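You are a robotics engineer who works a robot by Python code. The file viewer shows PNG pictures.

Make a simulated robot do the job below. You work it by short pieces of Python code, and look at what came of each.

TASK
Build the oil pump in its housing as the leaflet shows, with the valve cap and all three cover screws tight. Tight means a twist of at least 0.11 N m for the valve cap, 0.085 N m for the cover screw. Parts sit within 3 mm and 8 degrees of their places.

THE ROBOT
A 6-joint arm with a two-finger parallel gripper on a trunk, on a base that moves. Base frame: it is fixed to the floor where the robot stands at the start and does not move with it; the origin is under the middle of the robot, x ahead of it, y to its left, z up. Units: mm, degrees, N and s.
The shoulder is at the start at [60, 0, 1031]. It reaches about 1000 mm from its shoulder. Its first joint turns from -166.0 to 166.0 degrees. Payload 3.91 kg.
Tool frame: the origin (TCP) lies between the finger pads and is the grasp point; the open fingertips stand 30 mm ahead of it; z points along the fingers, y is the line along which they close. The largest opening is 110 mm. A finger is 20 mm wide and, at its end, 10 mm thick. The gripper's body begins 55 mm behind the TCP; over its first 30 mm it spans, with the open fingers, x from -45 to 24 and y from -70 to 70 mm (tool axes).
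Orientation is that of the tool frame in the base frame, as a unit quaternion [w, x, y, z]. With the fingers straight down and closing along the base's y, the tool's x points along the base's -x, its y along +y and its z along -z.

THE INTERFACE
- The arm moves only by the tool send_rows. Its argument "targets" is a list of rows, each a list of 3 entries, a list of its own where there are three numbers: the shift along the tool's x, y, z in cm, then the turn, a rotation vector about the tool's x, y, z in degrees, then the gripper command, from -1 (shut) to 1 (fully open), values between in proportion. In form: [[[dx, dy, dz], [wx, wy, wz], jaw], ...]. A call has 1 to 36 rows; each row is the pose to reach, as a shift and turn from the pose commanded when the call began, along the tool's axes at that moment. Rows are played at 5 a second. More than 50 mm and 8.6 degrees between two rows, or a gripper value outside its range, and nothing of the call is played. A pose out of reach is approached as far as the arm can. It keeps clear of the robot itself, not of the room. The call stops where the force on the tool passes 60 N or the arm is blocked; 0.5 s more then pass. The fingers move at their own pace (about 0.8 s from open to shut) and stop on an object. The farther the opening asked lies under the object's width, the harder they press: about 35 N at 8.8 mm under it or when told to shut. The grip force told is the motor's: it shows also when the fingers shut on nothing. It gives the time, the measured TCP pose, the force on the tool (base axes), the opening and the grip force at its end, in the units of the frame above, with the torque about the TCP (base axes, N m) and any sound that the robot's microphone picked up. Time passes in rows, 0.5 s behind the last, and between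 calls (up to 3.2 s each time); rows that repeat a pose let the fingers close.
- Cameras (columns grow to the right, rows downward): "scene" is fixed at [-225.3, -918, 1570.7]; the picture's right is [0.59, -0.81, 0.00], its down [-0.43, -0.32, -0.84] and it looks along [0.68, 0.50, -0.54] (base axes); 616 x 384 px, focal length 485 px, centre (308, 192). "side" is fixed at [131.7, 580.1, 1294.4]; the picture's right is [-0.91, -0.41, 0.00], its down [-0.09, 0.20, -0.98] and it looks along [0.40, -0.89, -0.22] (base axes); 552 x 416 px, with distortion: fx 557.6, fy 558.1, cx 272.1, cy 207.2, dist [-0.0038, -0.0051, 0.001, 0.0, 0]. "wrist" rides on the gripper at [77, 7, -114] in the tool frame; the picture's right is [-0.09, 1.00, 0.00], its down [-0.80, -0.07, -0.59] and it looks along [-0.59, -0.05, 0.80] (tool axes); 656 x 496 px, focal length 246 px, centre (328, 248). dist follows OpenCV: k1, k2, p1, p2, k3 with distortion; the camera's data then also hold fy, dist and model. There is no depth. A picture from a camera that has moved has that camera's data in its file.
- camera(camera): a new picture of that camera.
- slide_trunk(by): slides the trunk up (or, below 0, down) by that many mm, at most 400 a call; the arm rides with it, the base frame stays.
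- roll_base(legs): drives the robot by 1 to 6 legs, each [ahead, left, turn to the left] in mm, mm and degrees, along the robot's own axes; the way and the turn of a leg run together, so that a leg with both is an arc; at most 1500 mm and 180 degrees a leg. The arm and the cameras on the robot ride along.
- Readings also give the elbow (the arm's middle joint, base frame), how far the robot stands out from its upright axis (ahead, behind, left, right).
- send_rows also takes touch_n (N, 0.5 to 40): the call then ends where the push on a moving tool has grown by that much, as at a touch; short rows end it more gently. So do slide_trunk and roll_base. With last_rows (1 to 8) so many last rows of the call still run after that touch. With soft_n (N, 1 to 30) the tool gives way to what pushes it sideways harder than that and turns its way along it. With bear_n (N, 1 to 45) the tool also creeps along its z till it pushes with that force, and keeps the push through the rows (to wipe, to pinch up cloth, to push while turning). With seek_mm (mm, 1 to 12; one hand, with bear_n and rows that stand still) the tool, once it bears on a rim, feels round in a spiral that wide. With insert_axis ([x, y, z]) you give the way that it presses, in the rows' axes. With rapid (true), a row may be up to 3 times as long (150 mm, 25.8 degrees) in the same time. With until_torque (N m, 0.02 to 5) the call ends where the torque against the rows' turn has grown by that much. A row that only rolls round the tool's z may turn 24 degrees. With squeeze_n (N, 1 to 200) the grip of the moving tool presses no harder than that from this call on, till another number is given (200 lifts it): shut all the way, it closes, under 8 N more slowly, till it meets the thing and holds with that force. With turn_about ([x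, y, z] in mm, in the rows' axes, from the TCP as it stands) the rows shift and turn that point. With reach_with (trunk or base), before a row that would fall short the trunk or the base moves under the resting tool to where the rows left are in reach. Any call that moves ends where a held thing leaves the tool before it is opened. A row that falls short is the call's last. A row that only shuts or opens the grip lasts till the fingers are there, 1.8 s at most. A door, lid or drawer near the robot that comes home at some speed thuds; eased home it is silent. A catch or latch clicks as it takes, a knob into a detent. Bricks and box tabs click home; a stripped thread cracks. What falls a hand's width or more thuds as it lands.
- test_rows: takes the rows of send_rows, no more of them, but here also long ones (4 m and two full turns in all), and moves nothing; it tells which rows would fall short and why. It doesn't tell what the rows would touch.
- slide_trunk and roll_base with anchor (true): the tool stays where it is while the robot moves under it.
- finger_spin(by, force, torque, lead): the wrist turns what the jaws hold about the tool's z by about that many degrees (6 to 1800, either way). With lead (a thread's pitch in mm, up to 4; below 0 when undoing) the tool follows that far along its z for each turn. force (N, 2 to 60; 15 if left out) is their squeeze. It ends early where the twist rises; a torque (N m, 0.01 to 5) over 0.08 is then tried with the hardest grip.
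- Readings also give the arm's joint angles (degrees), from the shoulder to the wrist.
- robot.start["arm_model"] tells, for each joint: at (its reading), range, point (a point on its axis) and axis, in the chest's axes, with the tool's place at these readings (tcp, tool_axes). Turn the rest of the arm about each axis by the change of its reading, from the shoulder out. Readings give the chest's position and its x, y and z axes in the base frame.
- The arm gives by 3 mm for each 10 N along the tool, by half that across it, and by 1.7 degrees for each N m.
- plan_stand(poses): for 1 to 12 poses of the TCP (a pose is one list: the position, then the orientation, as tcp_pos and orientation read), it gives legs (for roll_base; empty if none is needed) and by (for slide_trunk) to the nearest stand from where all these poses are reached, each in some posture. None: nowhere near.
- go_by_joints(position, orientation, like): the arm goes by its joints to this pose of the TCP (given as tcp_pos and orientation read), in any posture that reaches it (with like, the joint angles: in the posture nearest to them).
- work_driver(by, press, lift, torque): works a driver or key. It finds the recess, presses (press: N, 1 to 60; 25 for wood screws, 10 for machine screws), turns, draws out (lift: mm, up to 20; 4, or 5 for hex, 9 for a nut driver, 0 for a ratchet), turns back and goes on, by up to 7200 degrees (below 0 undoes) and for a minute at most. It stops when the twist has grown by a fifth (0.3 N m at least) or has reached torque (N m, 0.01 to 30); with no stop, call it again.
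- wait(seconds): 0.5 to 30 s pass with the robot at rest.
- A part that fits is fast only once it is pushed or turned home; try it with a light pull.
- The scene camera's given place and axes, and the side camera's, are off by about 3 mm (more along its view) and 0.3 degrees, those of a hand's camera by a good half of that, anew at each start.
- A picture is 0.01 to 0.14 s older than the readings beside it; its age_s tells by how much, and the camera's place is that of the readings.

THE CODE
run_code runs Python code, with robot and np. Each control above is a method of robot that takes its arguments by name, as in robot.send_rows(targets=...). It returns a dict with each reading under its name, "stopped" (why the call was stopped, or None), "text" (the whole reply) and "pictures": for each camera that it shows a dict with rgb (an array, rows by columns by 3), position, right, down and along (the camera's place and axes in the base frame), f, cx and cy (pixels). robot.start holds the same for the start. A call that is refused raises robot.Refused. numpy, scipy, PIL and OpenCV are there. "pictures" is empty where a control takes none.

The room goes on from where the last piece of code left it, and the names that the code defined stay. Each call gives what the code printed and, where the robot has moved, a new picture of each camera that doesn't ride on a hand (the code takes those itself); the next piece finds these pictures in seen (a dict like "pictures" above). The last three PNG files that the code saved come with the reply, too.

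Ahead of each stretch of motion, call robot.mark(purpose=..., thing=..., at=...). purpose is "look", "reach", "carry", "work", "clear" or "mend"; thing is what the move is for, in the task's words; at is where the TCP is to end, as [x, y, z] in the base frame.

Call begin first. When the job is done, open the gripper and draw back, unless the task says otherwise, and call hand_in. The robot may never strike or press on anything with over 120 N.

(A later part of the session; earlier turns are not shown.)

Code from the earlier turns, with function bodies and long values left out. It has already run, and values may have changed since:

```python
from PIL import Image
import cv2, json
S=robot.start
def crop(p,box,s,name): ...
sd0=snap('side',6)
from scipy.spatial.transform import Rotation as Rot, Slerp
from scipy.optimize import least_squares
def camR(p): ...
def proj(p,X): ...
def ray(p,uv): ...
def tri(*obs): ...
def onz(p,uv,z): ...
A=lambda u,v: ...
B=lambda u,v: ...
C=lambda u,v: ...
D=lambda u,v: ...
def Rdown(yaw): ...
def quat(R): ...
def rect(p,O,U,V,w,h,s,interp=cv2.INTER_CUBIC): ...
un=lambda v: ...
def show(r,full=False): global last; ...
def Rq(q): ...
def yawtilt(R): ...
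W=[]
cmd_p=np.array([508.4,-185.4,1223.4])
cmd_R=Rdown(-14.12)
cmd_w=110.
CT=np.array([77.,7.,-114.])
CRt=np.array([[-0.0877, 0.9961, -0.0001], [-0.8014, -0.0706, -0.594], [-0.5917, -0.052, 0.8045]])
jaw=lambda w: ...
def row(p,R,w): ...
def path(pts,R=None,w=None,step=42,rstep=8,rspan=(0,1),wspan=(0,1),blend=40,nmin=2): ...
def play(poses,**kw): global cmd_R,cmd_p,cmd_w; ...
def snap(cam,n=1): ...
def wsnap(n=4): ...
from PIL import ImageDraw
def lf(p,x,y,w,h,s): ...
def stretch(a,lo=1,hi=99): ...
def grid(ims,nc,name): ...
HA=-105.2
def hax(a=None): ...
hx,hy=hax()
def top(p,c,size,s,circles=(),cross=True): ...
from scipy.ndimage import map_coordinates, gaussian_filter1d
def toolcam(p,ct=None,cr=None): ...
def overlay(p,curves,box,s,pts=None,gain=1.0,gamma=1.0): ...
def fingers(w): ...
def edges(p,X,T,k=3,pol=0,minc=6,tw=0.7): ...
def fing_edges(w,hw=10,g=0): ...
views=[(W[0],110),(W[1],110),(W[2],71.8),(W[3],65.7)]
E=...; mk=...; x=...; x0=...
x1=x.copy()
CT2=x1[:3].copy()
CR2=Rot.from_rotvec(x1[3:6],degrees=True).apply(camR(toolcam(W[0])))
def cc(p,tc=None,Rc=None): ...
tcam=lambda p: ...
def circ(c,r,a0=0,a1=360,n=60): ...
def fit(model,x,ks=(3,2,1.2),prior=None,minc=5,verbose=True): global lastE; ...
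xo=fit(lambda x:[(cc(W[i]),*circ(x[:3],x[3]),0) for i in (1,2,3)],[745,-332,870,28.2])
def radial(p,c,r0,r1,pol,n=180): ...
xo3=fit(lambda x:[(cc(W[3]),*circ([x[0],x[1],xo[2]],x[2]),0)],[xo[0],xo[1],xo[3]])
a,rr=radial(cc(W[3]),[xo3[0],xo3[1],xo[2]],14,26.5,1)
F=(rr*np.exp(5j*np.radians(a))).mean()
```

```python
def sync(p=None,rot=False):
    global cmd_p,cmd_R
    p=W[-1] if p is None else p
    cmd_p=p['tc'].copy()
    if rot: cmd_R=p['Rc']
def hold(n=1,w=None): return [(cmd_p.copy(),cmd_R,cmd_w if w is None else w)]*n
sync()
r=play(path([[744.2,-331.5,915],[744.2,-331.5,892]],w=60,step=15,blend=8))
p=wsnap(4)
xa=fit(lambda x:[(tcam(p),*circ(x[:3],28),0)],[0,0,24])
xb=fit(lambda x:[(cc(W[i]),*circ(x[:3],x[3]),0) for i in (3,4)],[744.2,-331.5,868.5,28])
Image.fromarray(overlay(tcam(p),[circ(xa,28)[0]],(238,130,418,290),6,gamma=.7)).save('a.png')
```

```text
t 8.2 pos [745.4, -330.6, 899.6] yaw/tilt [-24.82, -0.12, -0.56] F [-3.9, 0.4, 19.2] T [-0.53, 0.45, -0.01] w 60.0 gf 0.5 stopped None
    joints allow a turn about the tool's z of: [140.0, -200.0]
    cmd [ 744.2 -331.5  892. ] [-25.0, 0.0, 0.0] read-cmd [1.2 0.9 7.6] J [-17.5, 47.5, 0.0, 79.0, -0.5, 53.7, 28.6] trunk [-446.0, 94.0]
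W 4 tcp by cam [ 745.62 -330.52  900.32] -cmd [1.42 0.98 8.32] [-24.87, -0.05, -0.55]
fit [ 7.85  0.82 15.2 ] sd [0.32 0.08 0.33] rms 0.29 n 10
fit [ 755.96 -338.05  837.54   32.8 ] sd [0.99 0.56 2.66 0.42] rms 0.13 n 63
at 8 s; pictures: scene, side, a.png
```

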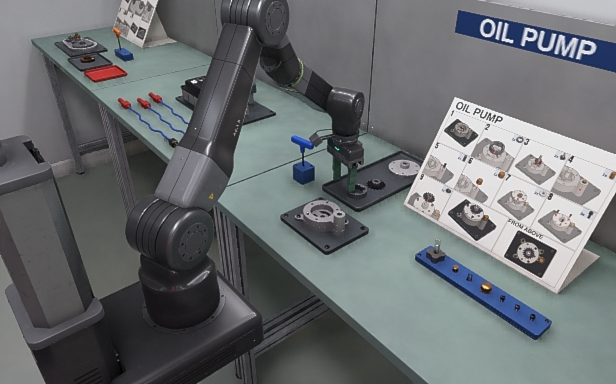

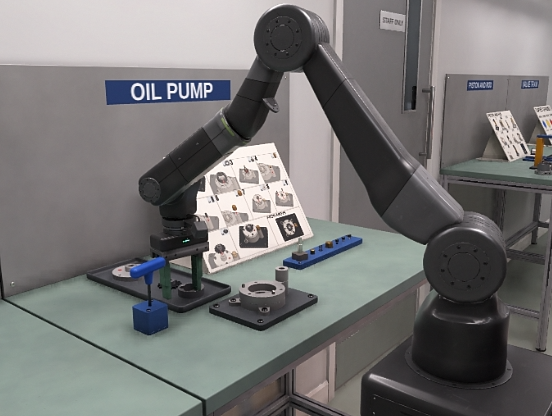

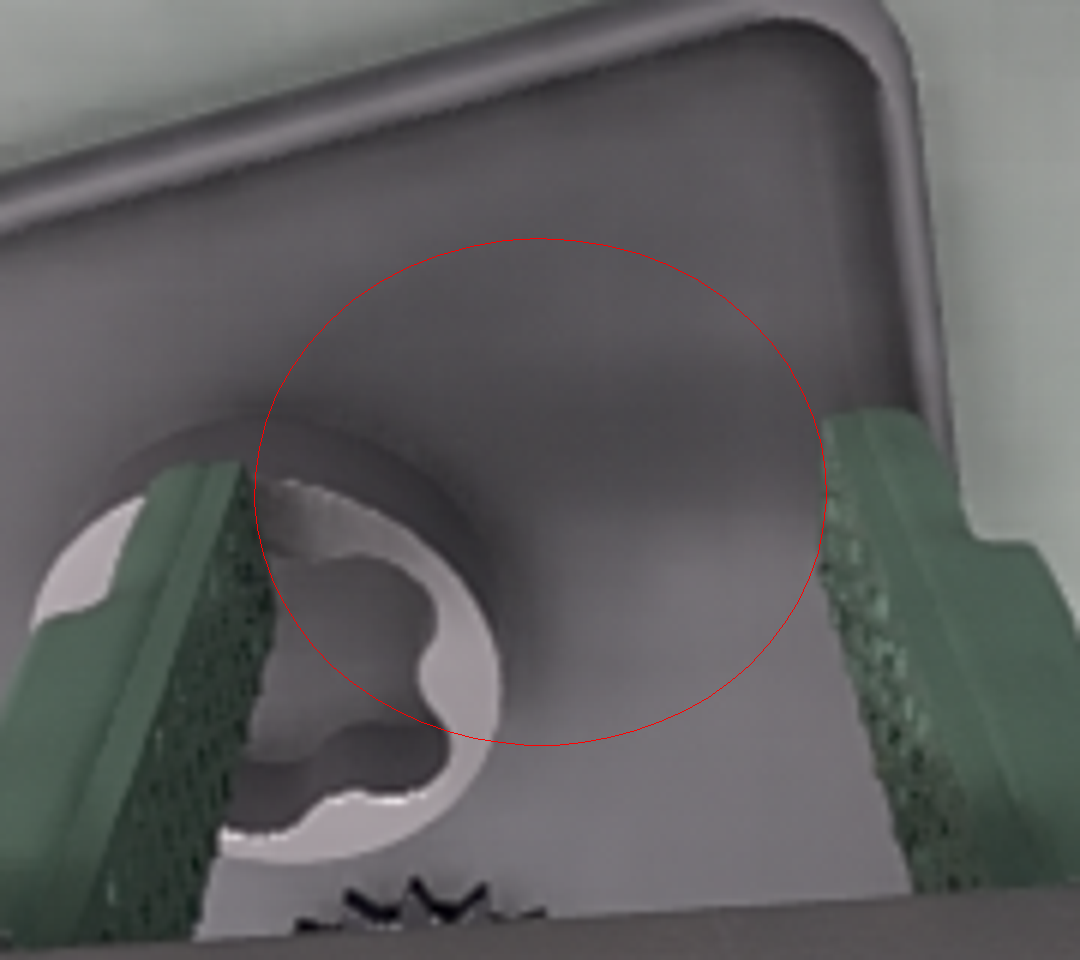

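```python
g=[onz(tcam(W[4]),np.array([238,130])+np.array(u)/6,30.5) for u in [(500,690),(300,862),(35,610),(330,490)]]
def cfit(P):
    P=np.array(P)[:,:2]; s=np.linalg.lstsq(np.c_[2*P,np.ones(len(P))],(P**2).sum(1),rcond=None)[0]; return s[0],s[1],np.sqrt(s[2]+s[0]**2+s[1]**2)
c=cfit(g); print(c)
xa=fit(lambda x:[(tcam(W[4]),*circ(x[:3],28),0)],[c[0],c[1],30.5],ks=(1.5,1.2),minc=8)
cw=W[4]['tc']+W[4]['Rc'].apply(xa); print(cw)
robot.mark(purpose='mend',thing='outer rotor',at=[cw[0],cw[1],918])
r=play(path([[744.2,-331.5,918],[cw[0],cw[1],918]],w=66,step=15,blend=10))
p=wsnap(4)
xb=fit(lambda x:[(cc(p),*circ(x[:3],28),0)],cw)
Image.fromarray(overlay(cc(p),[circ(xb,28)[0]],(238,130,418,290),6,gamma=.7)).save('a.png')
```

```text
(np.float64(-20.30536410805154), np.float64(-34.34108019503917), np.float64(27.93494023185772))
fit [-20.6  -34.49  30.76] sd [0.13 0.06 0.2 ] rms 0.16 n 40
[ 749.78 -370.77  869.95]
t 9.9 pos [750.7, -369.6, 918.8] yaw/tilt [-24.96, -0.31, 0.19] F [0.4, 0.7, 0.3] T [0.03, 0.03, 0.01] w 65.9 gf 0.1 stopped None
    joints allow a turn about the tool's z of: [140.0, -190.0]
    cmd [ 749.78 -370.77  918.  ] [-25.0, 0.0, 0.0] read-cmd [0.92 1.17 0.8 ] J [-13.3, 46.6, 0.0, 76.5, 0.1, 57.1, 24.0] trunk [-446.0, 94.0]
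W 5 tcp by cam [ 751.53 -369.22  918.91] -cmd [1.75 1.55 0.91] [-24.91, -0.23, 0.03]
fit [ 750.05 -369.32  866.88] sd [0.41 0.54 1.13] rms 0.29 n 12
at 10 s; pictures: scene, side, a.png
```

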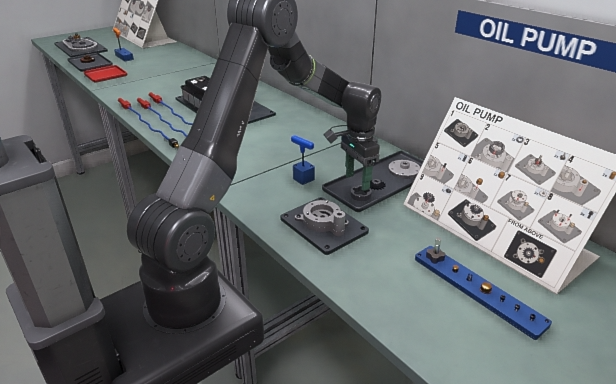

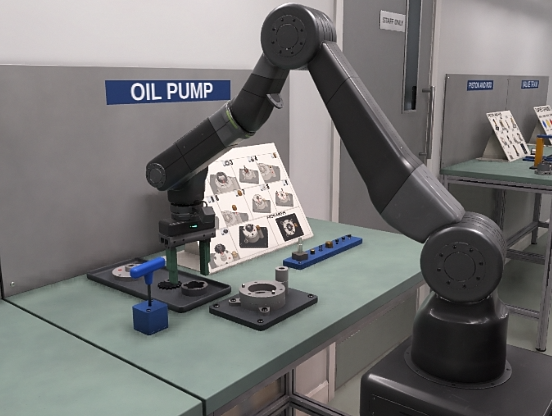

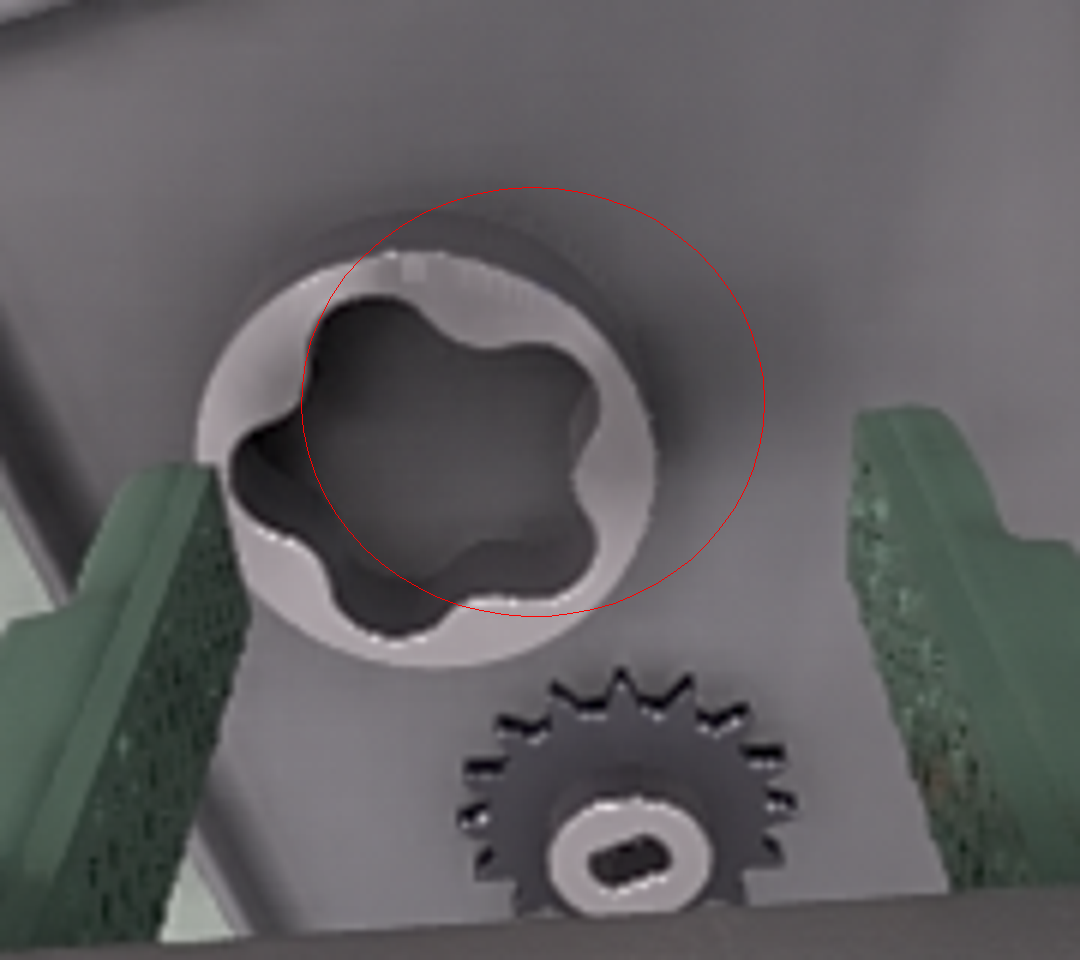

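```python
p=wsnap(4); print('change',np.abs(p['f32']/p['f32'].mean()-W[5]['f32']/W[5]['f32'].mean())[160:250,260:360].max())
def guess(p,uvs,z,box=(0,0),s=1): return cfit([onz(p,np.array(box[:2])+np.array(u)/s,z) for u in uvs])
c=guess(cc(p),[(197,440),(420,252),(657,470),(440,666)],870,(238,130),6)
xb=fit(lambda x:[(cc(p),*circ(x[:3],28),0)],[c[0],c[1],870],ks=(1.5,1.2))
a,rr=radial(cc(p),xb,15,26,1);F=(rr*np.exp(5j*np.radians(a))).mean(); print('valley',np.degrees(np.angle(F))/5)
c=guess(cc(p),[(550,858),(630,799),(713,858)],871,(238,130),6);print(c)
for i in (2,3,6):
    fit(lambda x:[(cc(W[i]),*circ([x[0],x[1],871],x[2],150,390,40),0)],c,ks=(2,1.2))
for i in (2,3,4,6): print(W[i]['r']['robot x, y, heading'],W[i]['r']['chest position'],W[i]['r']['chest axes'][0],W[i]['age_s'])
AM=S['arm_model']
def fk(J):
    P=np.array(AM['tcp'],float); R=Rot.from_matrix(np.array(AM['tool_axes']).T)
    for k in range(6,-1,-1):
        ax=np.array(AM['axis'][k],float)
        if not ax.any(): continue
        Q=Rot.from_rotvec(un(ax)*np.radians(J[k]-AM['at'][k])); o=np.array(AM['point'][k]); P=o+Q.apply(P-o); R=Q*R
    return P,R
CH=Rot.from_euler('z',-14.12,degrees=True)
for i in (1,2,3,4,6):
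    P,R=fk(W[i]['r']['joint angles']); P=CH.apply(P)+[140.8,-280,1030.7]; print(i,P-W[i]['tc'],W[i]['tcp']-W[i]['tc'],yawtilt(CH*R),yawtilt(W[i]['Rc']))
grid([top(cc(W[i]),[715,-280,864],40,10) for i in (2,3,4)],3,'a.png')
```

```text
W 6 tcp by cam [ 751.53 -369.22  918.91] -cmd [1.75 1.55 0.91] [-24.91, -0.23, 0.03]
change 0.02417311
fit [ 749.1  -383.92  869.48] sd [0.07 0.06 0.17] rms 0.16 n 57
valley -14.511649532022412
(np.float64(815.9460255782554), np.float64(-390.81106236209473), np.float64(11.920332045364482))
fit [ 816.99 -391.25   11.73] sd [0.15 0.1  0.1 ] rms 0.10 n 40
fit [ 814.35 -390.15   11.76] sd [0.1  0.07 0.06] rms 0.12 n 40
fit [ 815.79 -391.     11.81] sd [0.09 0.06 0.05] rms 0.12 n 40
[141.1, -279.8, -14.1] [141.6, -282.1, 1030.4] [0.9697, -0.2442, -0.0011] 0.035
[141.1, -279.8, -14.1] [142.0, -282.1, 1030.4] [0.9697, -0.2441, -0.0015] 0.016
[141.1, -279.8, -14.1] [141.1, -281.4, 1031.0] [0.9698, -0.244, 0.0001] 0.047
[141.1, -279.8, -14.1] [142.1, -281.4, 1030.6] [0.9697, -0.2441, -0.0015] 0.028
1 [-0.87  0.51 -0.06] [-2.11  1.89 -0.01] [-14.12, -0.0, 0.02] [-14.12, -0.03, -0.11]
2 [-2.06  1.85  0.66] [-1.04  0.69 -0.67] [-15.02, 0.1, 0.02] [-15.08, 0.06, 0.0]
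3 [-1.52  2.46  1.26] [-0.22  0.61 -0.75] [-24.77, -0.01, 0.11] [-24.82, 0.03, -0.01]
4 [-1.24  1.1  -0.99] [-0.22 -0.08 -0.72] [-24.92, -0.18, -0.39] [-24.87, -0.05, -0.55]
6 [-2.07  1.54  0.1 ] [-0.83 -0.38 -0.11] [-24.87, -0.2, 0.11] [-24.91, -0.23, 0.03]
at 10 s; pictures: a.png
```

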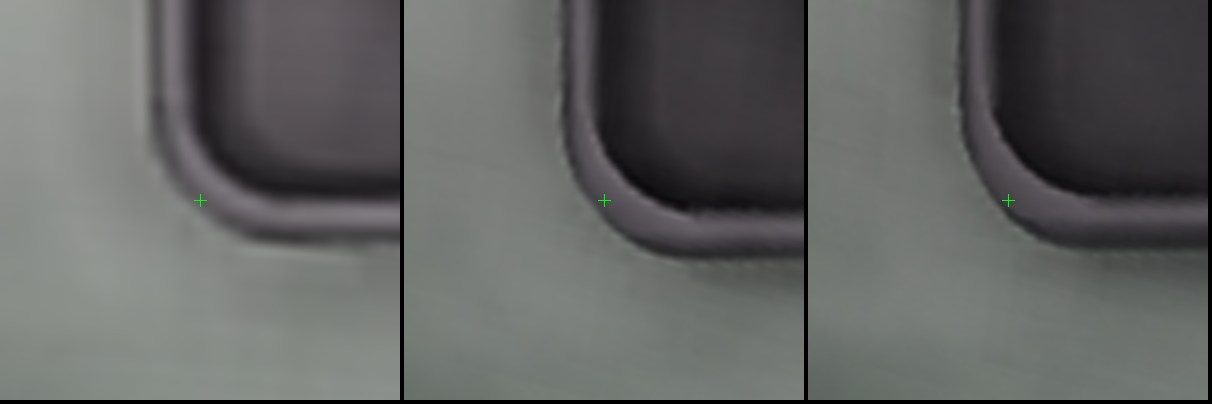

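```python
cmd_p=cmd_p+np.array([1.0,1.6,0.6])   # re-base the tracked pose on the mean of the readings
def intool(p,X): return p['Rc'].inv().apply(np.asarray(X)-p['tc'])
d=intool(p,xb); tgt=cmd_p+cmd_R.apply(d-[0,0,24]); print(d,tgt)
robot.mark(purpose='reach',thing='outer rotor',at=tgt.tolist())
r=play(path([tgt+[0,0,14],tgt],R=-29.5,w=62,step=12,blend=8,rspan=(0,.6)),touch_n=6)
p=wsnap(4)
xa=fit(lambda x:[(tcam(p),*circ(x[:3],28),0)],[0,0,24])
Image.fromarray(overlay(tcam(p),[circ(xa,28)[0]],(238,130,418,290),5,gamma=.7)).save('a.png')
```

```text
[ -4.17 -14.31  49.43] [ 748.52 -383.9   893.17]
t 11.6 pos [749.3, -384.8, 892.7] yaw/tilt [-29.55, 0.0, 0.0] F [0.2, 0.4, 0.6] T [0.0, 0.0, -0.03] w 62.1 gf 0.1 stopped None
    joints allow a turn about the tool's z of: [140.0, -200.0]
    cmd [ 748.52 -383.9   893.17] [-29.5, 0.0, 0.0] read-cmd [ 0.78 -0.9  -0.47] J [-11.7, 48.9, 0.0, 77.2, 0.1, 53.9, 27.1] trunk [-446.0, 94.0]
W 7 tcp by cam [ 750.66 -385.22  892.79] -cmd [ 2.14 -1.32 -0.38] [-29.57, -0.08, 0.04]
fit [ 1.67  0.78 23.24] sd [0.07 0.03 0.12] rms 0.15 n 60
at 12 s; pictures: scene, side, a.png
```

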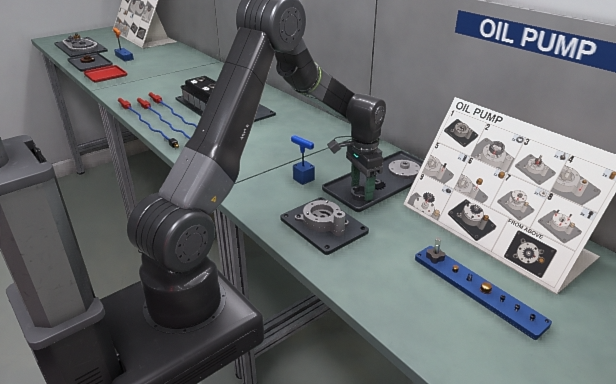

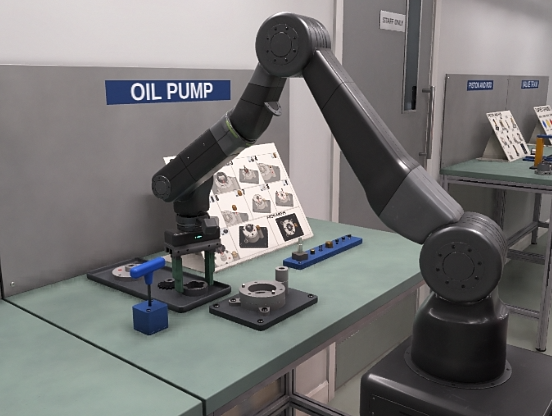

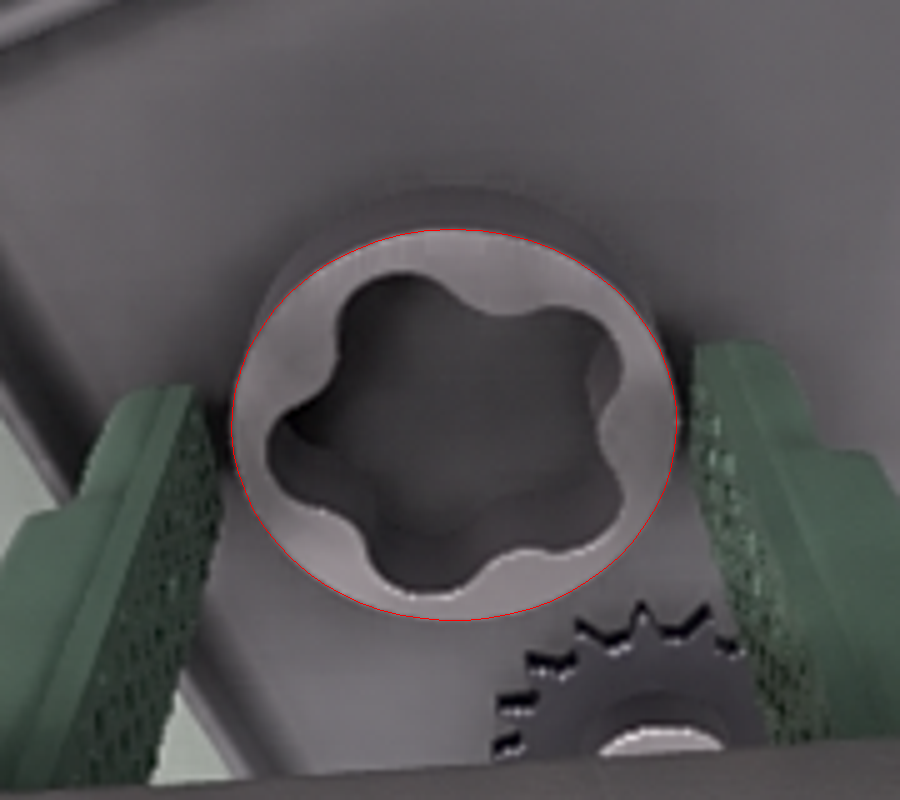

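```python
r=play(hold(1,0),squeeze_n=20)
robot.mark(purpose='carry',thing='outer rotor',at=[582,-372,925])
r=play(path([cmd_p+[0,0,45],[640,-387,958]],R=-15.2,step=35,blend=25,rspan=(.15,1)))
p=wsnap(6)
xa=fit(lambda x:[(tcam(p),*circ(x[:3],28),0)],[1.6,0,23.3])
Image.fromarray(overlay(tcam(p),[circ(xa,28)[0]],(160,0,480,270),4.3,gamma=.8)).save('a.png')
Image.fromarray(top(cc(p),np.array([582,-372,893])+hx*15,150,8)).save('b.png')
```

```text
t 13.1 pos [749.5, -384.8, 891.9] yaw/tilt [-29.66, -0.25, -0.05] F [-0.4, 0.6, -0.3] T [-0.01, -0.04, 0.02] w 55.3 gf 17.3 stopped None
    mean force: [-0.37, -0.3, 0.12] | joints allow a turn about the tool's z of: [140.0, -200.0]
    cmd [ 748.52 -383.9   893.17] [-29.5, 0.0, 0.0] read-cmd [ 0.98 -0.9  -1.27] J [-11.7, 49.0, 0.0, 77.2, 0.1, 54.0, 27.1] trunk [-446.0, 94.0]
t 14.7 pos [641.8, -388.6, 958.7] yaw/tilt [-15.17, 0.02, 0.11] F [-0.4, -0.4, -1.0] T [0.0, -0.02, -0.03] w 55.3 gf 17.3 stopped None
    joints allow a turn about the tool's z of: [160.0, -180.0]
    cmd [ 640. -387.  958.] [-15.2, 0.0, 0.0] read-cmd [ 1.8 -1.6  0.7] J [-10.6, 32.3, 0.0, 94.6, 0.0, 52.9, 11.7] trunk [-446.0, 94.0]
W 8 tcp by cam [ 640.46 -388.15  959.61] -cmd [ 0.46 -1.15  1.61] [-15.24, 0.16, -0.03]
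fit [ 0.95  0.05 23.15] sd [0.09 0.04 0.14] rms 0.23 n 54
at 15 s; pictures: scene, side, a.png, b.png
```

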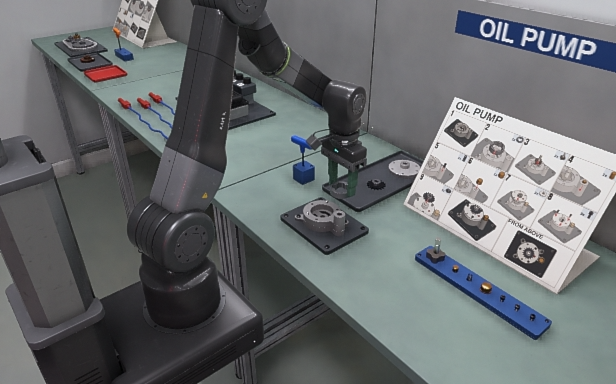

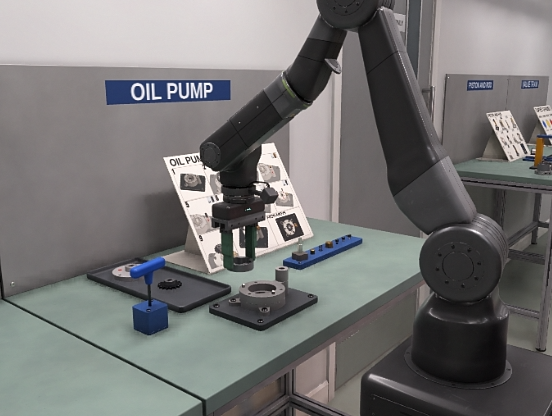

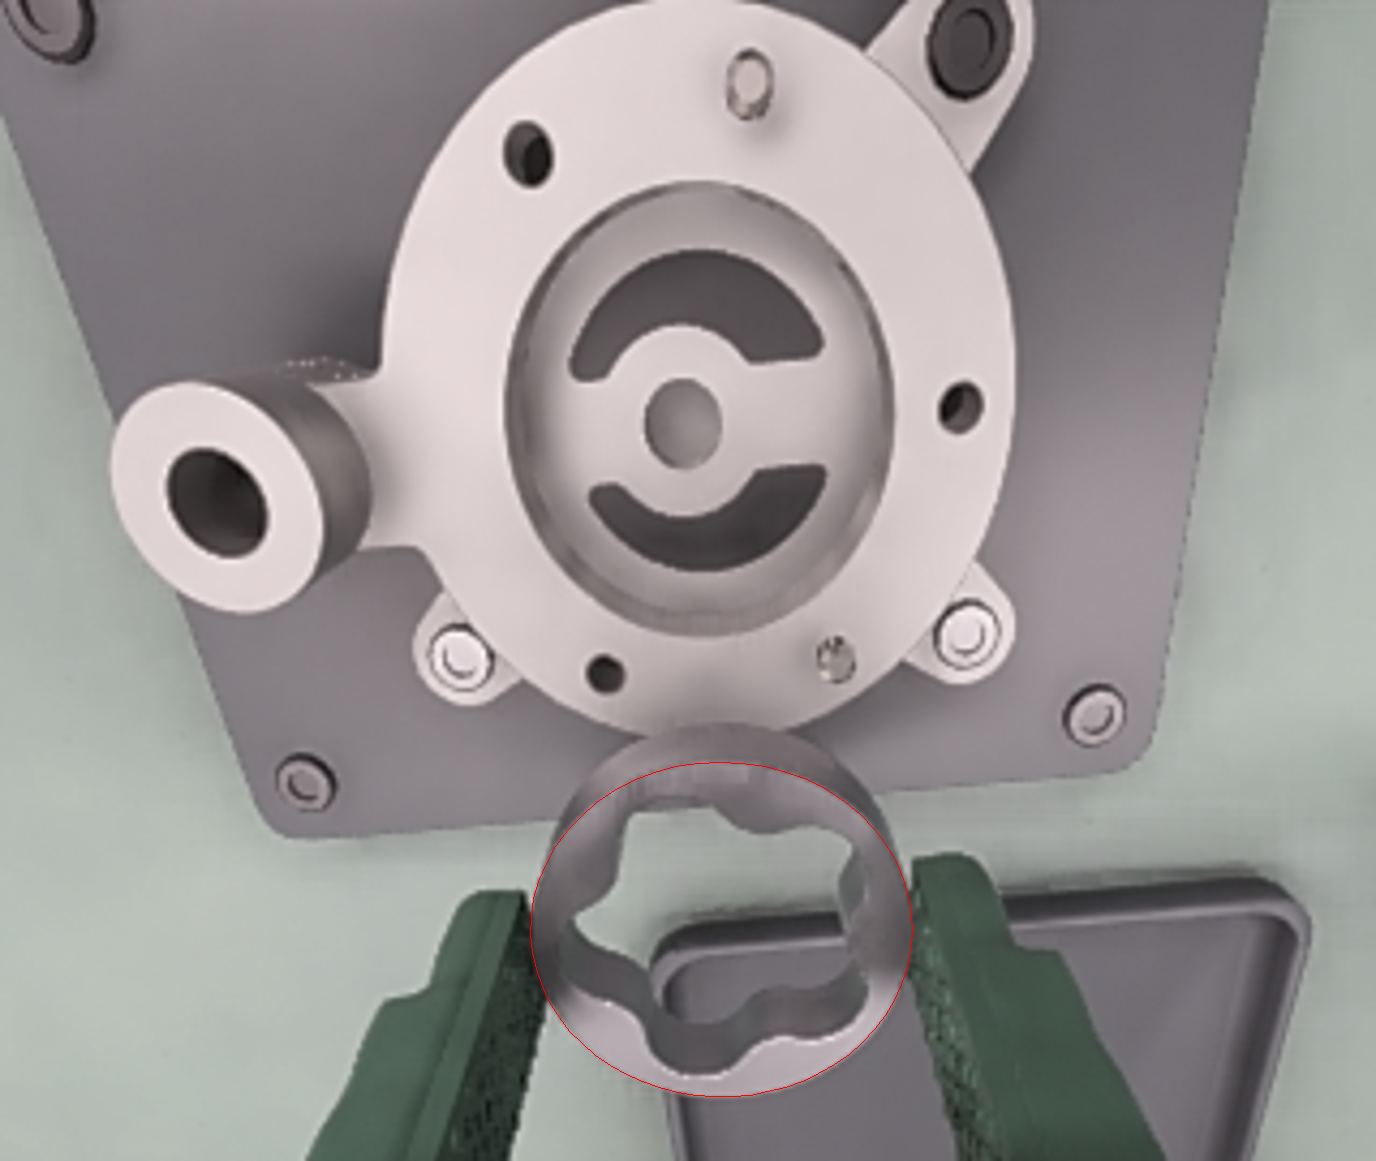

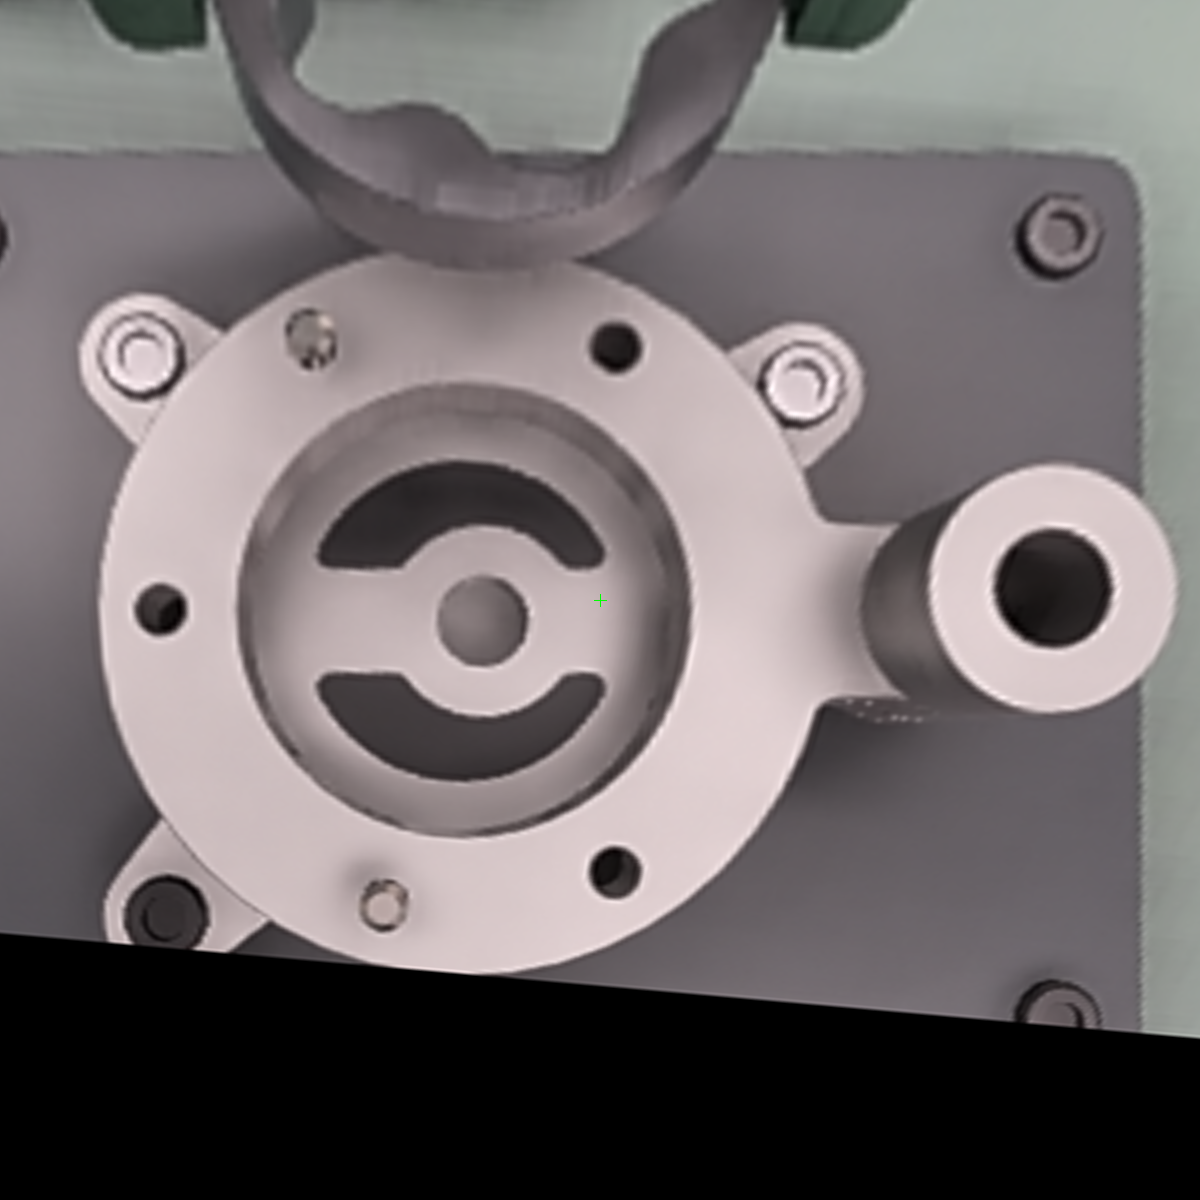

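```python
def lc(c,r,a0=0,a1=360,n=None):
    n=n or int(max(8,min(70,np.radians(a1-a0)*r/1.2)))
    a=np.radians(np.linspace(a0,a1,n,endpoint=(a1-a0)<360))
    return np.asarray(c,float)+r*np.c_[np.cos(a),np.sin(a),0*a], np.c_[-np.sin(a),np.cos(a),0*a]
def xf(R,t,XT): return R.apply(XT[0])+t,R.apply(XT[1])
pol2=lambda r,a,z=0:np.array([r*np.cos(np.radians(a)),r*np.sin(np.radians(a)),z])
Rz=lambda a:Rot.from_euler('z',a,degrees=True)
c8=cc(W[8]); c0=np.array([582,-372,893])+hx*(15-135/8)-hy*10/8
def mH(x):
    R=Rz(x[3]); t=x[:3]
    cs=[lc([0,0,0],x[4]),lc([0,0,0],x[5],20,70),lc([0,0,0],x[5],105,125),lc([0,0,0],x[5],155,212),lc([0,0,0],x[5],240,340)]+[lc(pol2(38,a),x[6]) for a in(60,180,300)]
    return [(c8,*xf(R,t,c),0) for c in cs]
xh=fit(mH,[*c0,-105.2,28.4,45.6,3.15],ks=(1.5,1.2))
H0=xh[:3].copy(); RH=Rz(xh[3])
f2=lambda z,x0,cam=c8,**k:fit(lambda x:[(cam,*xf(RH,H0,lc([x[0],x[1],z],x[2])),0)],x0,ks=(2,1.2),**k)
print('bore');f2(-14,[3,0,6.1]);print('valve');f2(25,[63,0,13.2]);f2(25,[63,0,6.3])
print('dowels');f2(4,[*pol2(38,120)[:2],3]);f2(4,[*pol2(38,255)[:2],3])
# rotor in hand
def lobes(r0,a1,n,ph,z,a0=0,a2=360,m=90):
    a=np.radians(np.linspace(a0,a2,m)); f=lambda a:np.c_[(r0+a1*np.cos(n*(a-np.radians(ph))))*np.cos(a),(r0+a1*np.cos(n*(a-np.radians(ph))))*np.sin(a),0*a+z]
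    T=f(a+1e-3)-f(a); return f(a),T/np.linalg.norm(T,axis=1)[:,None]
t8=tcam(W[8])
def mO(x,cam=t8):
    R=Rot.from_rotvec([0,x[3],0],degrees=True); t=x[:3]
    cs=[lc([0,0,0],28,110,250),lc([0,0,14],28,-55,55),lobes(21,3.1,5,x[4],0,110,250,40)]
    return [(cam,*xf(R,t,c),0) for c in cs]
xr=fit(mO,[1,0,23.2,0,-90],ks=(1.5,1.2),minc=4)
Image.fromarray(overlay(t8,[m[1] for m in mO(xr)],(270,155,390,265),9,gamma=.8,pts=lastE)).save('a.png')
```

```text
fit [ 581.33 -369.78  892.56 -105.31   28.52   45.71    3.22] sd [0.02 0.02 0.15 0.05 0.03 0.04 0.02] rms 0.12 n 249
bore
Traceback (most recent call last):
  File "code18", line 17, in <module>
    print('bore');f2(-14,[3,0,6.1]);print('valve');f2(25,[63,0,13.2]);f2(25,[63,0,6.3])
                  ~~^^^^^^^^^^^^^^^
  File "code18", line 16, in <lambda>
    f2=lambda z,x0,cam=c8,**k:fit(lambda x:[(cam,*xf(RH,H0,lc([x[0],x[1],z],x[2])),0)],x0,ks=(2,1.2),**k)
                              ~~~^^^^^^^^^^^^^^^^^^^^^^^^^^^^^^^^^^^^^^^^^^^^^^^^^^^^^^^^^^^^^^^^^^^^^^^^
  File "code12", line 20, in fit
    f=least_squares(res,x,diff_step=None,x_scale=1.0); x=f.x
  File "code12", line 17, in res
    o=[(((proj(c,X)-e[0])*e[1]).sum(1))[e[2]]/.25 for (c,X,T,pol),e in zip(model(x),E)]
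          ~~~~~~~~~^~~~~
ValueError: operands could not be broadcast together with shapes (32,2) (31,2)
at 15 s; pictures: none, as the robot has not moved
```

```python
def lc(c,r,a0=0,a1=360,n=None):
    n=n or int(max(8,(a1-a0)/9))
    a=np.radians(np.linspace(a0,a1,n,endpoint=(a1-a0)<360))
    return np.asarray(c,float)+r*np.c_[np.cos(a),np.sin(a),0*a], np.c_[-np.sin(a),np.cos(a),0*a]
print('bore');f2(-14,[3,0,6.1]);print('valve');f2(25,[63,0,13.2]);f2(25,[63,0,6.3])
print('dowels');f2(4,[*pol2(38,120)[:2],3]);f2(4,[*pol2(38,255)[:2],3])
def lobes(r0,a1,n,ph,z,a0=0,a2=360,m=90):
    a=np.radians(np.linspace(a0,a2,m)); f=lambda a:np.c_[(r0+a1*np.cos(n*(a-np.radians(ph))))*np.cos(a),(r0+a1*np.cos(n*(a-np.radians(ph))))*np.sin(a),0*a+z]
    T=f(a+1e-3)-f(a); return f(a),T/np.linalg.norm(T,axis=1)[:,None]
t8=tcam(W[8])
def mO(x,cam=t8):
    R=Rot.from_rotvec([0,x[3],0],degrees=True); t=x[:3]
    cs=[lc([0,0,0],28,110,250,30),lc([0,0,14],28,-55,55,30),lobes(21,3.1,5,x[4],0,110,250,40)]
    return [(cam,*xf(R,t,c),0) for c in cs]
xr=fit(mO,[1,0,23.2,0,-90],ks=(1.5,1.2),minc=4)
Image.fromarray(overlay(t8,[m[1] for m in mO(xr)],(270,155,390,265),8,gamma=.8,pts=lastE)).save('a.png')
```

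```text
bore
fit [ 2.87 -0.13  6.17] sd [0.04 0.03 0.03] rms 0.07 n 40
valve
fit [62.81  0.01 13.31] sd [0.03 0.03 0.02] rms 0.09 n 40
fit [62.9   0.05  6.39] sd [0.03 0.03 0.02] rms 0.10 n 40
dowels
fit [-18.9   32.79   3.51] sd [0.06 0.06 0.04] rms 0.29 n 37
fit [ -9.81 -36.58   3.2 ] sd [0.04 0.03 0.02] rms 0.20 n 40
fit [  1.94   0.18  21.57   0.41 -90.12] sd [0.07 0.04 0.19 0.44 0.31] rms 0.26 n 97
at 15 s; pictures: a.png
```

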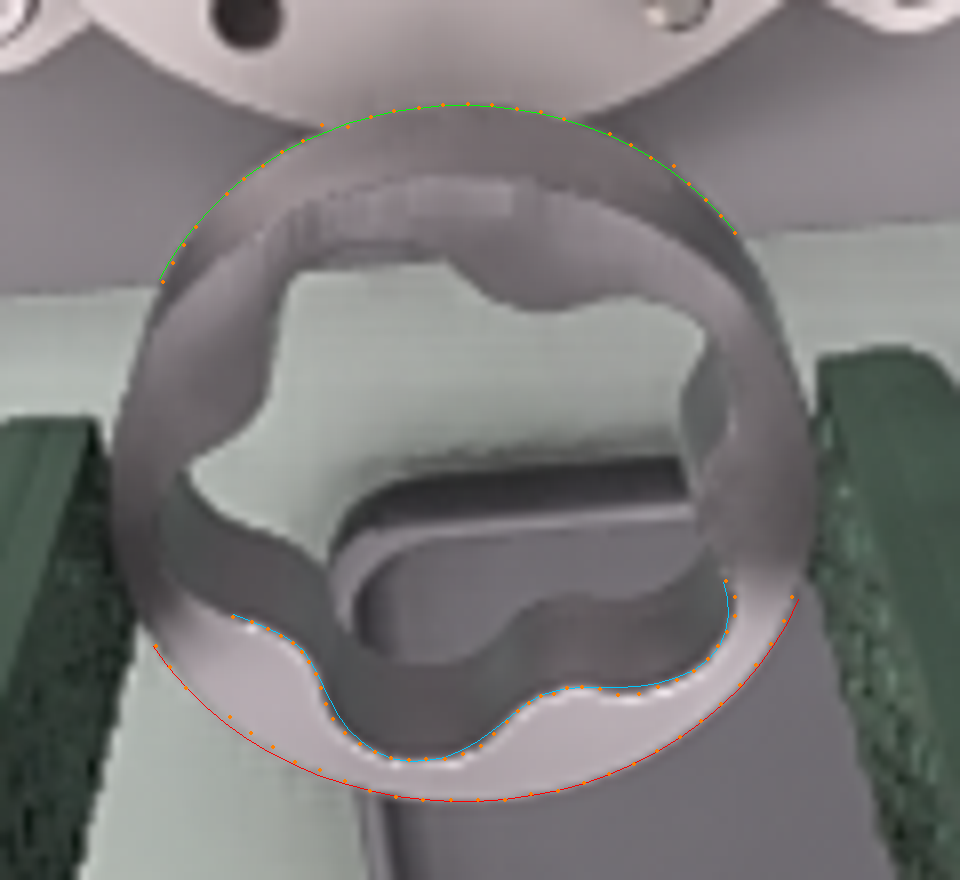

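```python
HA=-105.3; hx,hy=hax(); RH=Rz(HA)
def hull_mask(cam,sets,grow=2):
    m=np.zeros(cam['rgb'].shape[:2],np.uint8)
    for X in sets: cv2.fillConvexPoly(m,cv2.convexHull(np.round(proj(cam,X)-.5).astype(np.int32)),1)
    return cv2.dilate(m,np.ones((2*grow+1,)*2,np.uint8))
def box(x0,x1,y0,y1,z0,z1): return np.array([[x,y,z] for x in(x0,x1) for y in(y0,y1) for z in(z0,z1)],float)
def cyl(c,r,h): return np.r_[lc(c,r)[0],lc(np.asarray(c,float)+[0,0,h],r)[0]]
def fmask(p,held=()):
    w=p['r']['grip_width']/2+1
    sets=[box(-10.5,10.5,s*w,s*(w+10),-55,30) for s in(-1,1)]+[box(-12,12,s*w,s*(w+17),-55,2) for s in(-1,1)]+[box(-45,30,-75,75,-80,-53)]+list(held)
    return hull_mask(tcam(p),sets)
VX=62.9
def Hfeat(pocket=True,top_=True,valve=True):
    F=[]
    if pocket: F+=[lc([0,0,0],28.52,n=80)]
    if top_: F+=[lc([0,0,0],45.71,20,340,110)]+[lc(pol2(38,a),3.22,n=20) for a in(60,180,300)]
    if valve: F+=[lc([VX-.08,0,25],13.31),lc([VX,0,25],6.39,n=24)]
    return F
def locate(p,feats,t0,R0,held=(),ks=(3,1.5,1),tilt=.12,verbose=True,extra=None,minc=4,zsd=2.):
    """pose (t,R) of a fixed thing in the tool frame; t0,R0 world guess"""
    cam=tcam(p); tt=intool(p,t0); RR=p['Rc'].inv()*R0
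    m=fmask(p,list(held)+[RR.apply(e)+tt for e in (extra or [])])
    X=np.concatenate([f[0] for f in feats]);T=np.concatenate([f[1] for f in feats])
    uv=proj(cam,RR.apply(X)+tt); ok=(uv[:,0]>3)&(uv[:,1]>3)&(uv[:,0]<652)&(uv[:,1]<490)
    ok[ok]=m[uv[ok,1].astype(int),uv[ok,0].astype(int)]==0; X,T=X[ok],T[ok]
    pose=lambda x:(RR*Rot.from_rotvec(x[3:6],degrees=True),x[:3])
    x=fit(lambda x:[(cam,*xf(*pose(x),(X,T)),0)],[*tt,0,0,0],ks=ks,prior=lambda x:np.r_[x[3:5]/tilt,x[5]/.2,(x[2]-tt[2])/zsd],minc=minc,verbose=verbose)
    R,t=pose(x); 
    if verbose: print('  world',p['tc']+p['Rc'].apply(t),'by cmd',p['cmd_p']+p['cmd_R'].apply(t),' tcp in thing frame',R.inv().apply(-t),'tool z',np.degrees(R.inv().apply([0,0,1])[:2]),'tool y ang',np.degrees(np.arctan2(*R.inv().apply([0,-1,0])[1::-1])).round(2))
    return t.copy(),R
H0=np.array([581.2,-369.3,892.3])
tgt=H0+[0,0,36.6+6]-Rdown(-15.3).apply([1.3,0.1,0])
r=play(path([tgt+[0,0,16],tgt],R=-15.3,step=22,blend=14))
p=wsnap(6)
tH,RHt=locate(p,Hfeat(),H0,RH,held=[cyl([1.3,0,22.6],28.5,14)]); E1=lastE
xr=fit(lambda x:mO(x,tcam(p)),xr,ks=(1.5,1.2),minc=4)
print('rotor bottom in housing',RHt.inv().apply(xr[:3]+[0,0,14]-tH),RHt.inv().apply(np.array([1.2,.1,37])-tH))
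Image.fromarray(overlay(tcam(p),[xf(RHt,tH,f)[0] for f in Hfeat()],(190,100,420,280),6,gamma=.8,pts=np.r_[E1,lastE])).save('a.png')
```

```text
t 16.1 pos [581.9, -370.9, 936.4] yaw/tilt [-15.17, 0.11, -0.02] F [-0.1, -0.5, -0.5] T [-0.04, 0.0, -0.02] w 55.3 gf 17.7 stopped None
    joints allow a turn about the tool's z of: [150.0, -180.0]
    cmd [ 582.43 -369.74  934.9 ] [-15.3, 0.0, 0.0] read-cmd [-0.53 -1.16  1.5 ] J [-12.8, 29.0, 0.0, 106.1, 0.0, 44.7, 13.9] trunk [-446.0, 94.0]
W 9 tcp by cam [ 583.41 -370.56  934.76] -cmd [ 0.98 -0.82 -0.14] [-15.34, 0.15, 0.08]
fit [ 0.78  0.03 43.08  0.11  0.04  0.03] sd [0.03 0.02 0.07 0.09 0.08 0.06] rms 0.14 n 158
  world [ 582.78 -370.27  891.67] by cmd [ 581.68 -369.51  891.82]  tcp in thing frame [ 0.09  0.77 43.08] tool z [-0.08  0.01] tool y ang -0.07
fit [  2.3    0.27  21.08  -0.04 -90.01] sd [0.07 0.04 0.2  0.46 0.28] rms 0.22 n 93
rotor bottom in housing [-0.24 -1.52  8.  ] [-0.06 -0.42  6.08]
at 16 s; pictures: scene, side, a.png
```

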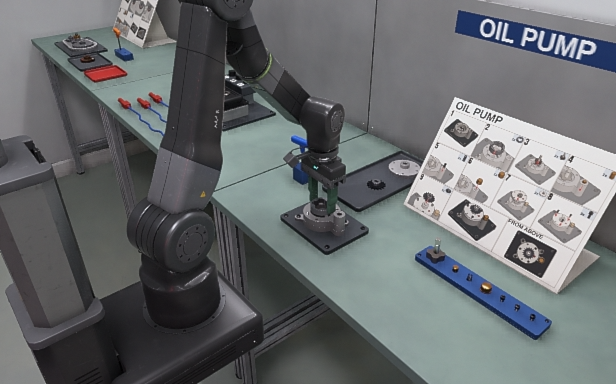

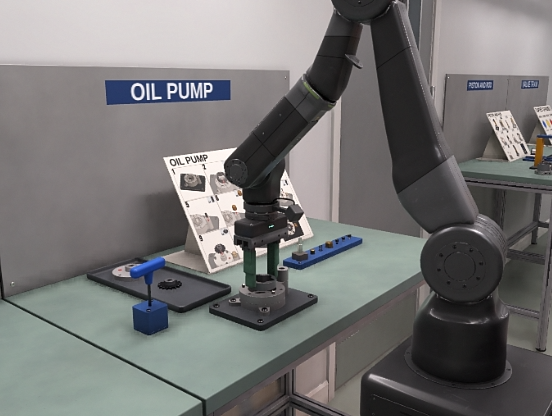

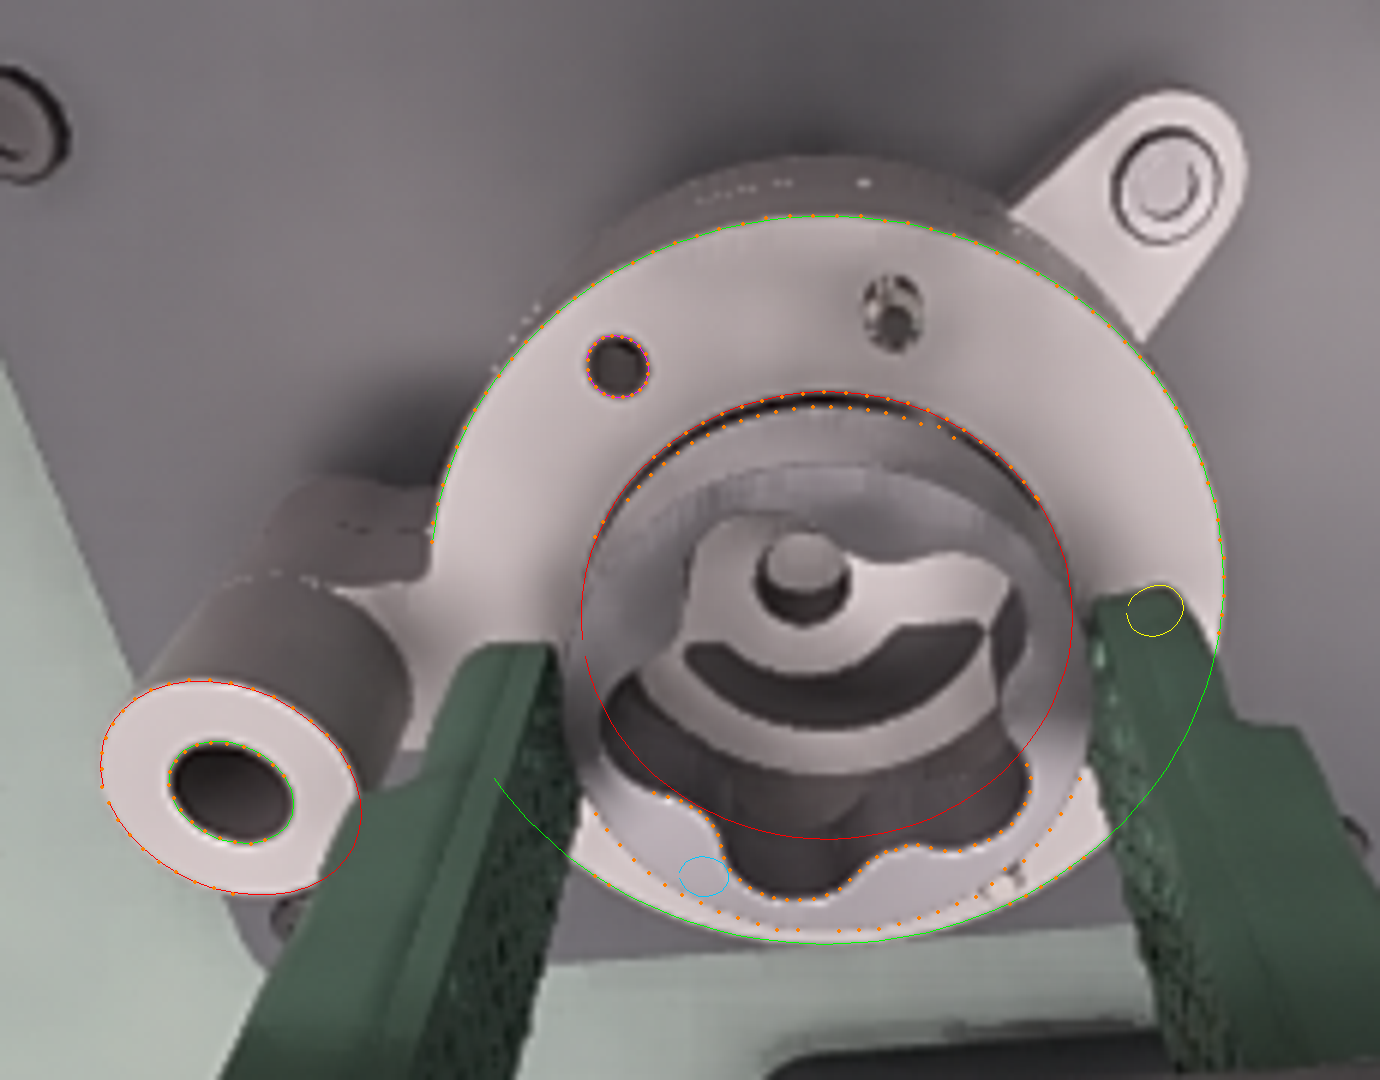

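```python
a=cmd_p+hy*.75+hx*.1
r=play([(a+[0,0,-z],cmd_R,0) for z in (1.5,3.5,5.5,7.5,9.5,11.5)],touch_n=4)
p=wsnap(4)
tH,RHt=locate(p,Hfeat(pocket=False),H0,RH,held=[cyl([1.3,0,22.6],28.5,14)]); E1=lastE
Image.fromarray(overlay(tcam(p),[],(190,100,420,280),5,gamma=.8)).save('a.png')
```

```text
t 17.6 pos [582.7, -370.0, 923.6] yaw/tilt [-15.17, 0.0, 0.0] F [-1.3, -0.6, -1.1] T [-0.02, -0.01, 0.01] w 55.3 gf 17.5 stopped None
    joints allow a turn about the tool's z of: [150.0, -180.0]
    cmd [ 583.12 -370.03  923.4 ] [-15.3, 0.0, 0.0] read-cmd [-0.42  0.03  0.2 ] J [-12.8, 30.5, 0.0, 106.4, 0.0, 42.9, 14.0] trunk [-446.0, 94.0]
W 10 tcp by cam [ 582.52 -370.33  923.86] -cmd [-0.61 -0.3   0.46] [-15.28, 0.14, 0.06]
fit [ 1.67 -0.2  32.09  0.05  0.04  0.09] sd [0.03 0.02 0.07 0.09 0.08 0.06] rms 0.16 n 140
  world [ 580.93 -370.05  891.76] by cmd [ 581.46 -369.78  891.31]  tcp in thing frame [-0.17  1.63 32.1 ] tool z [-0.05  0.08] tool y ang -0.06
at 18 s; pictures: scene, side, a.png
```

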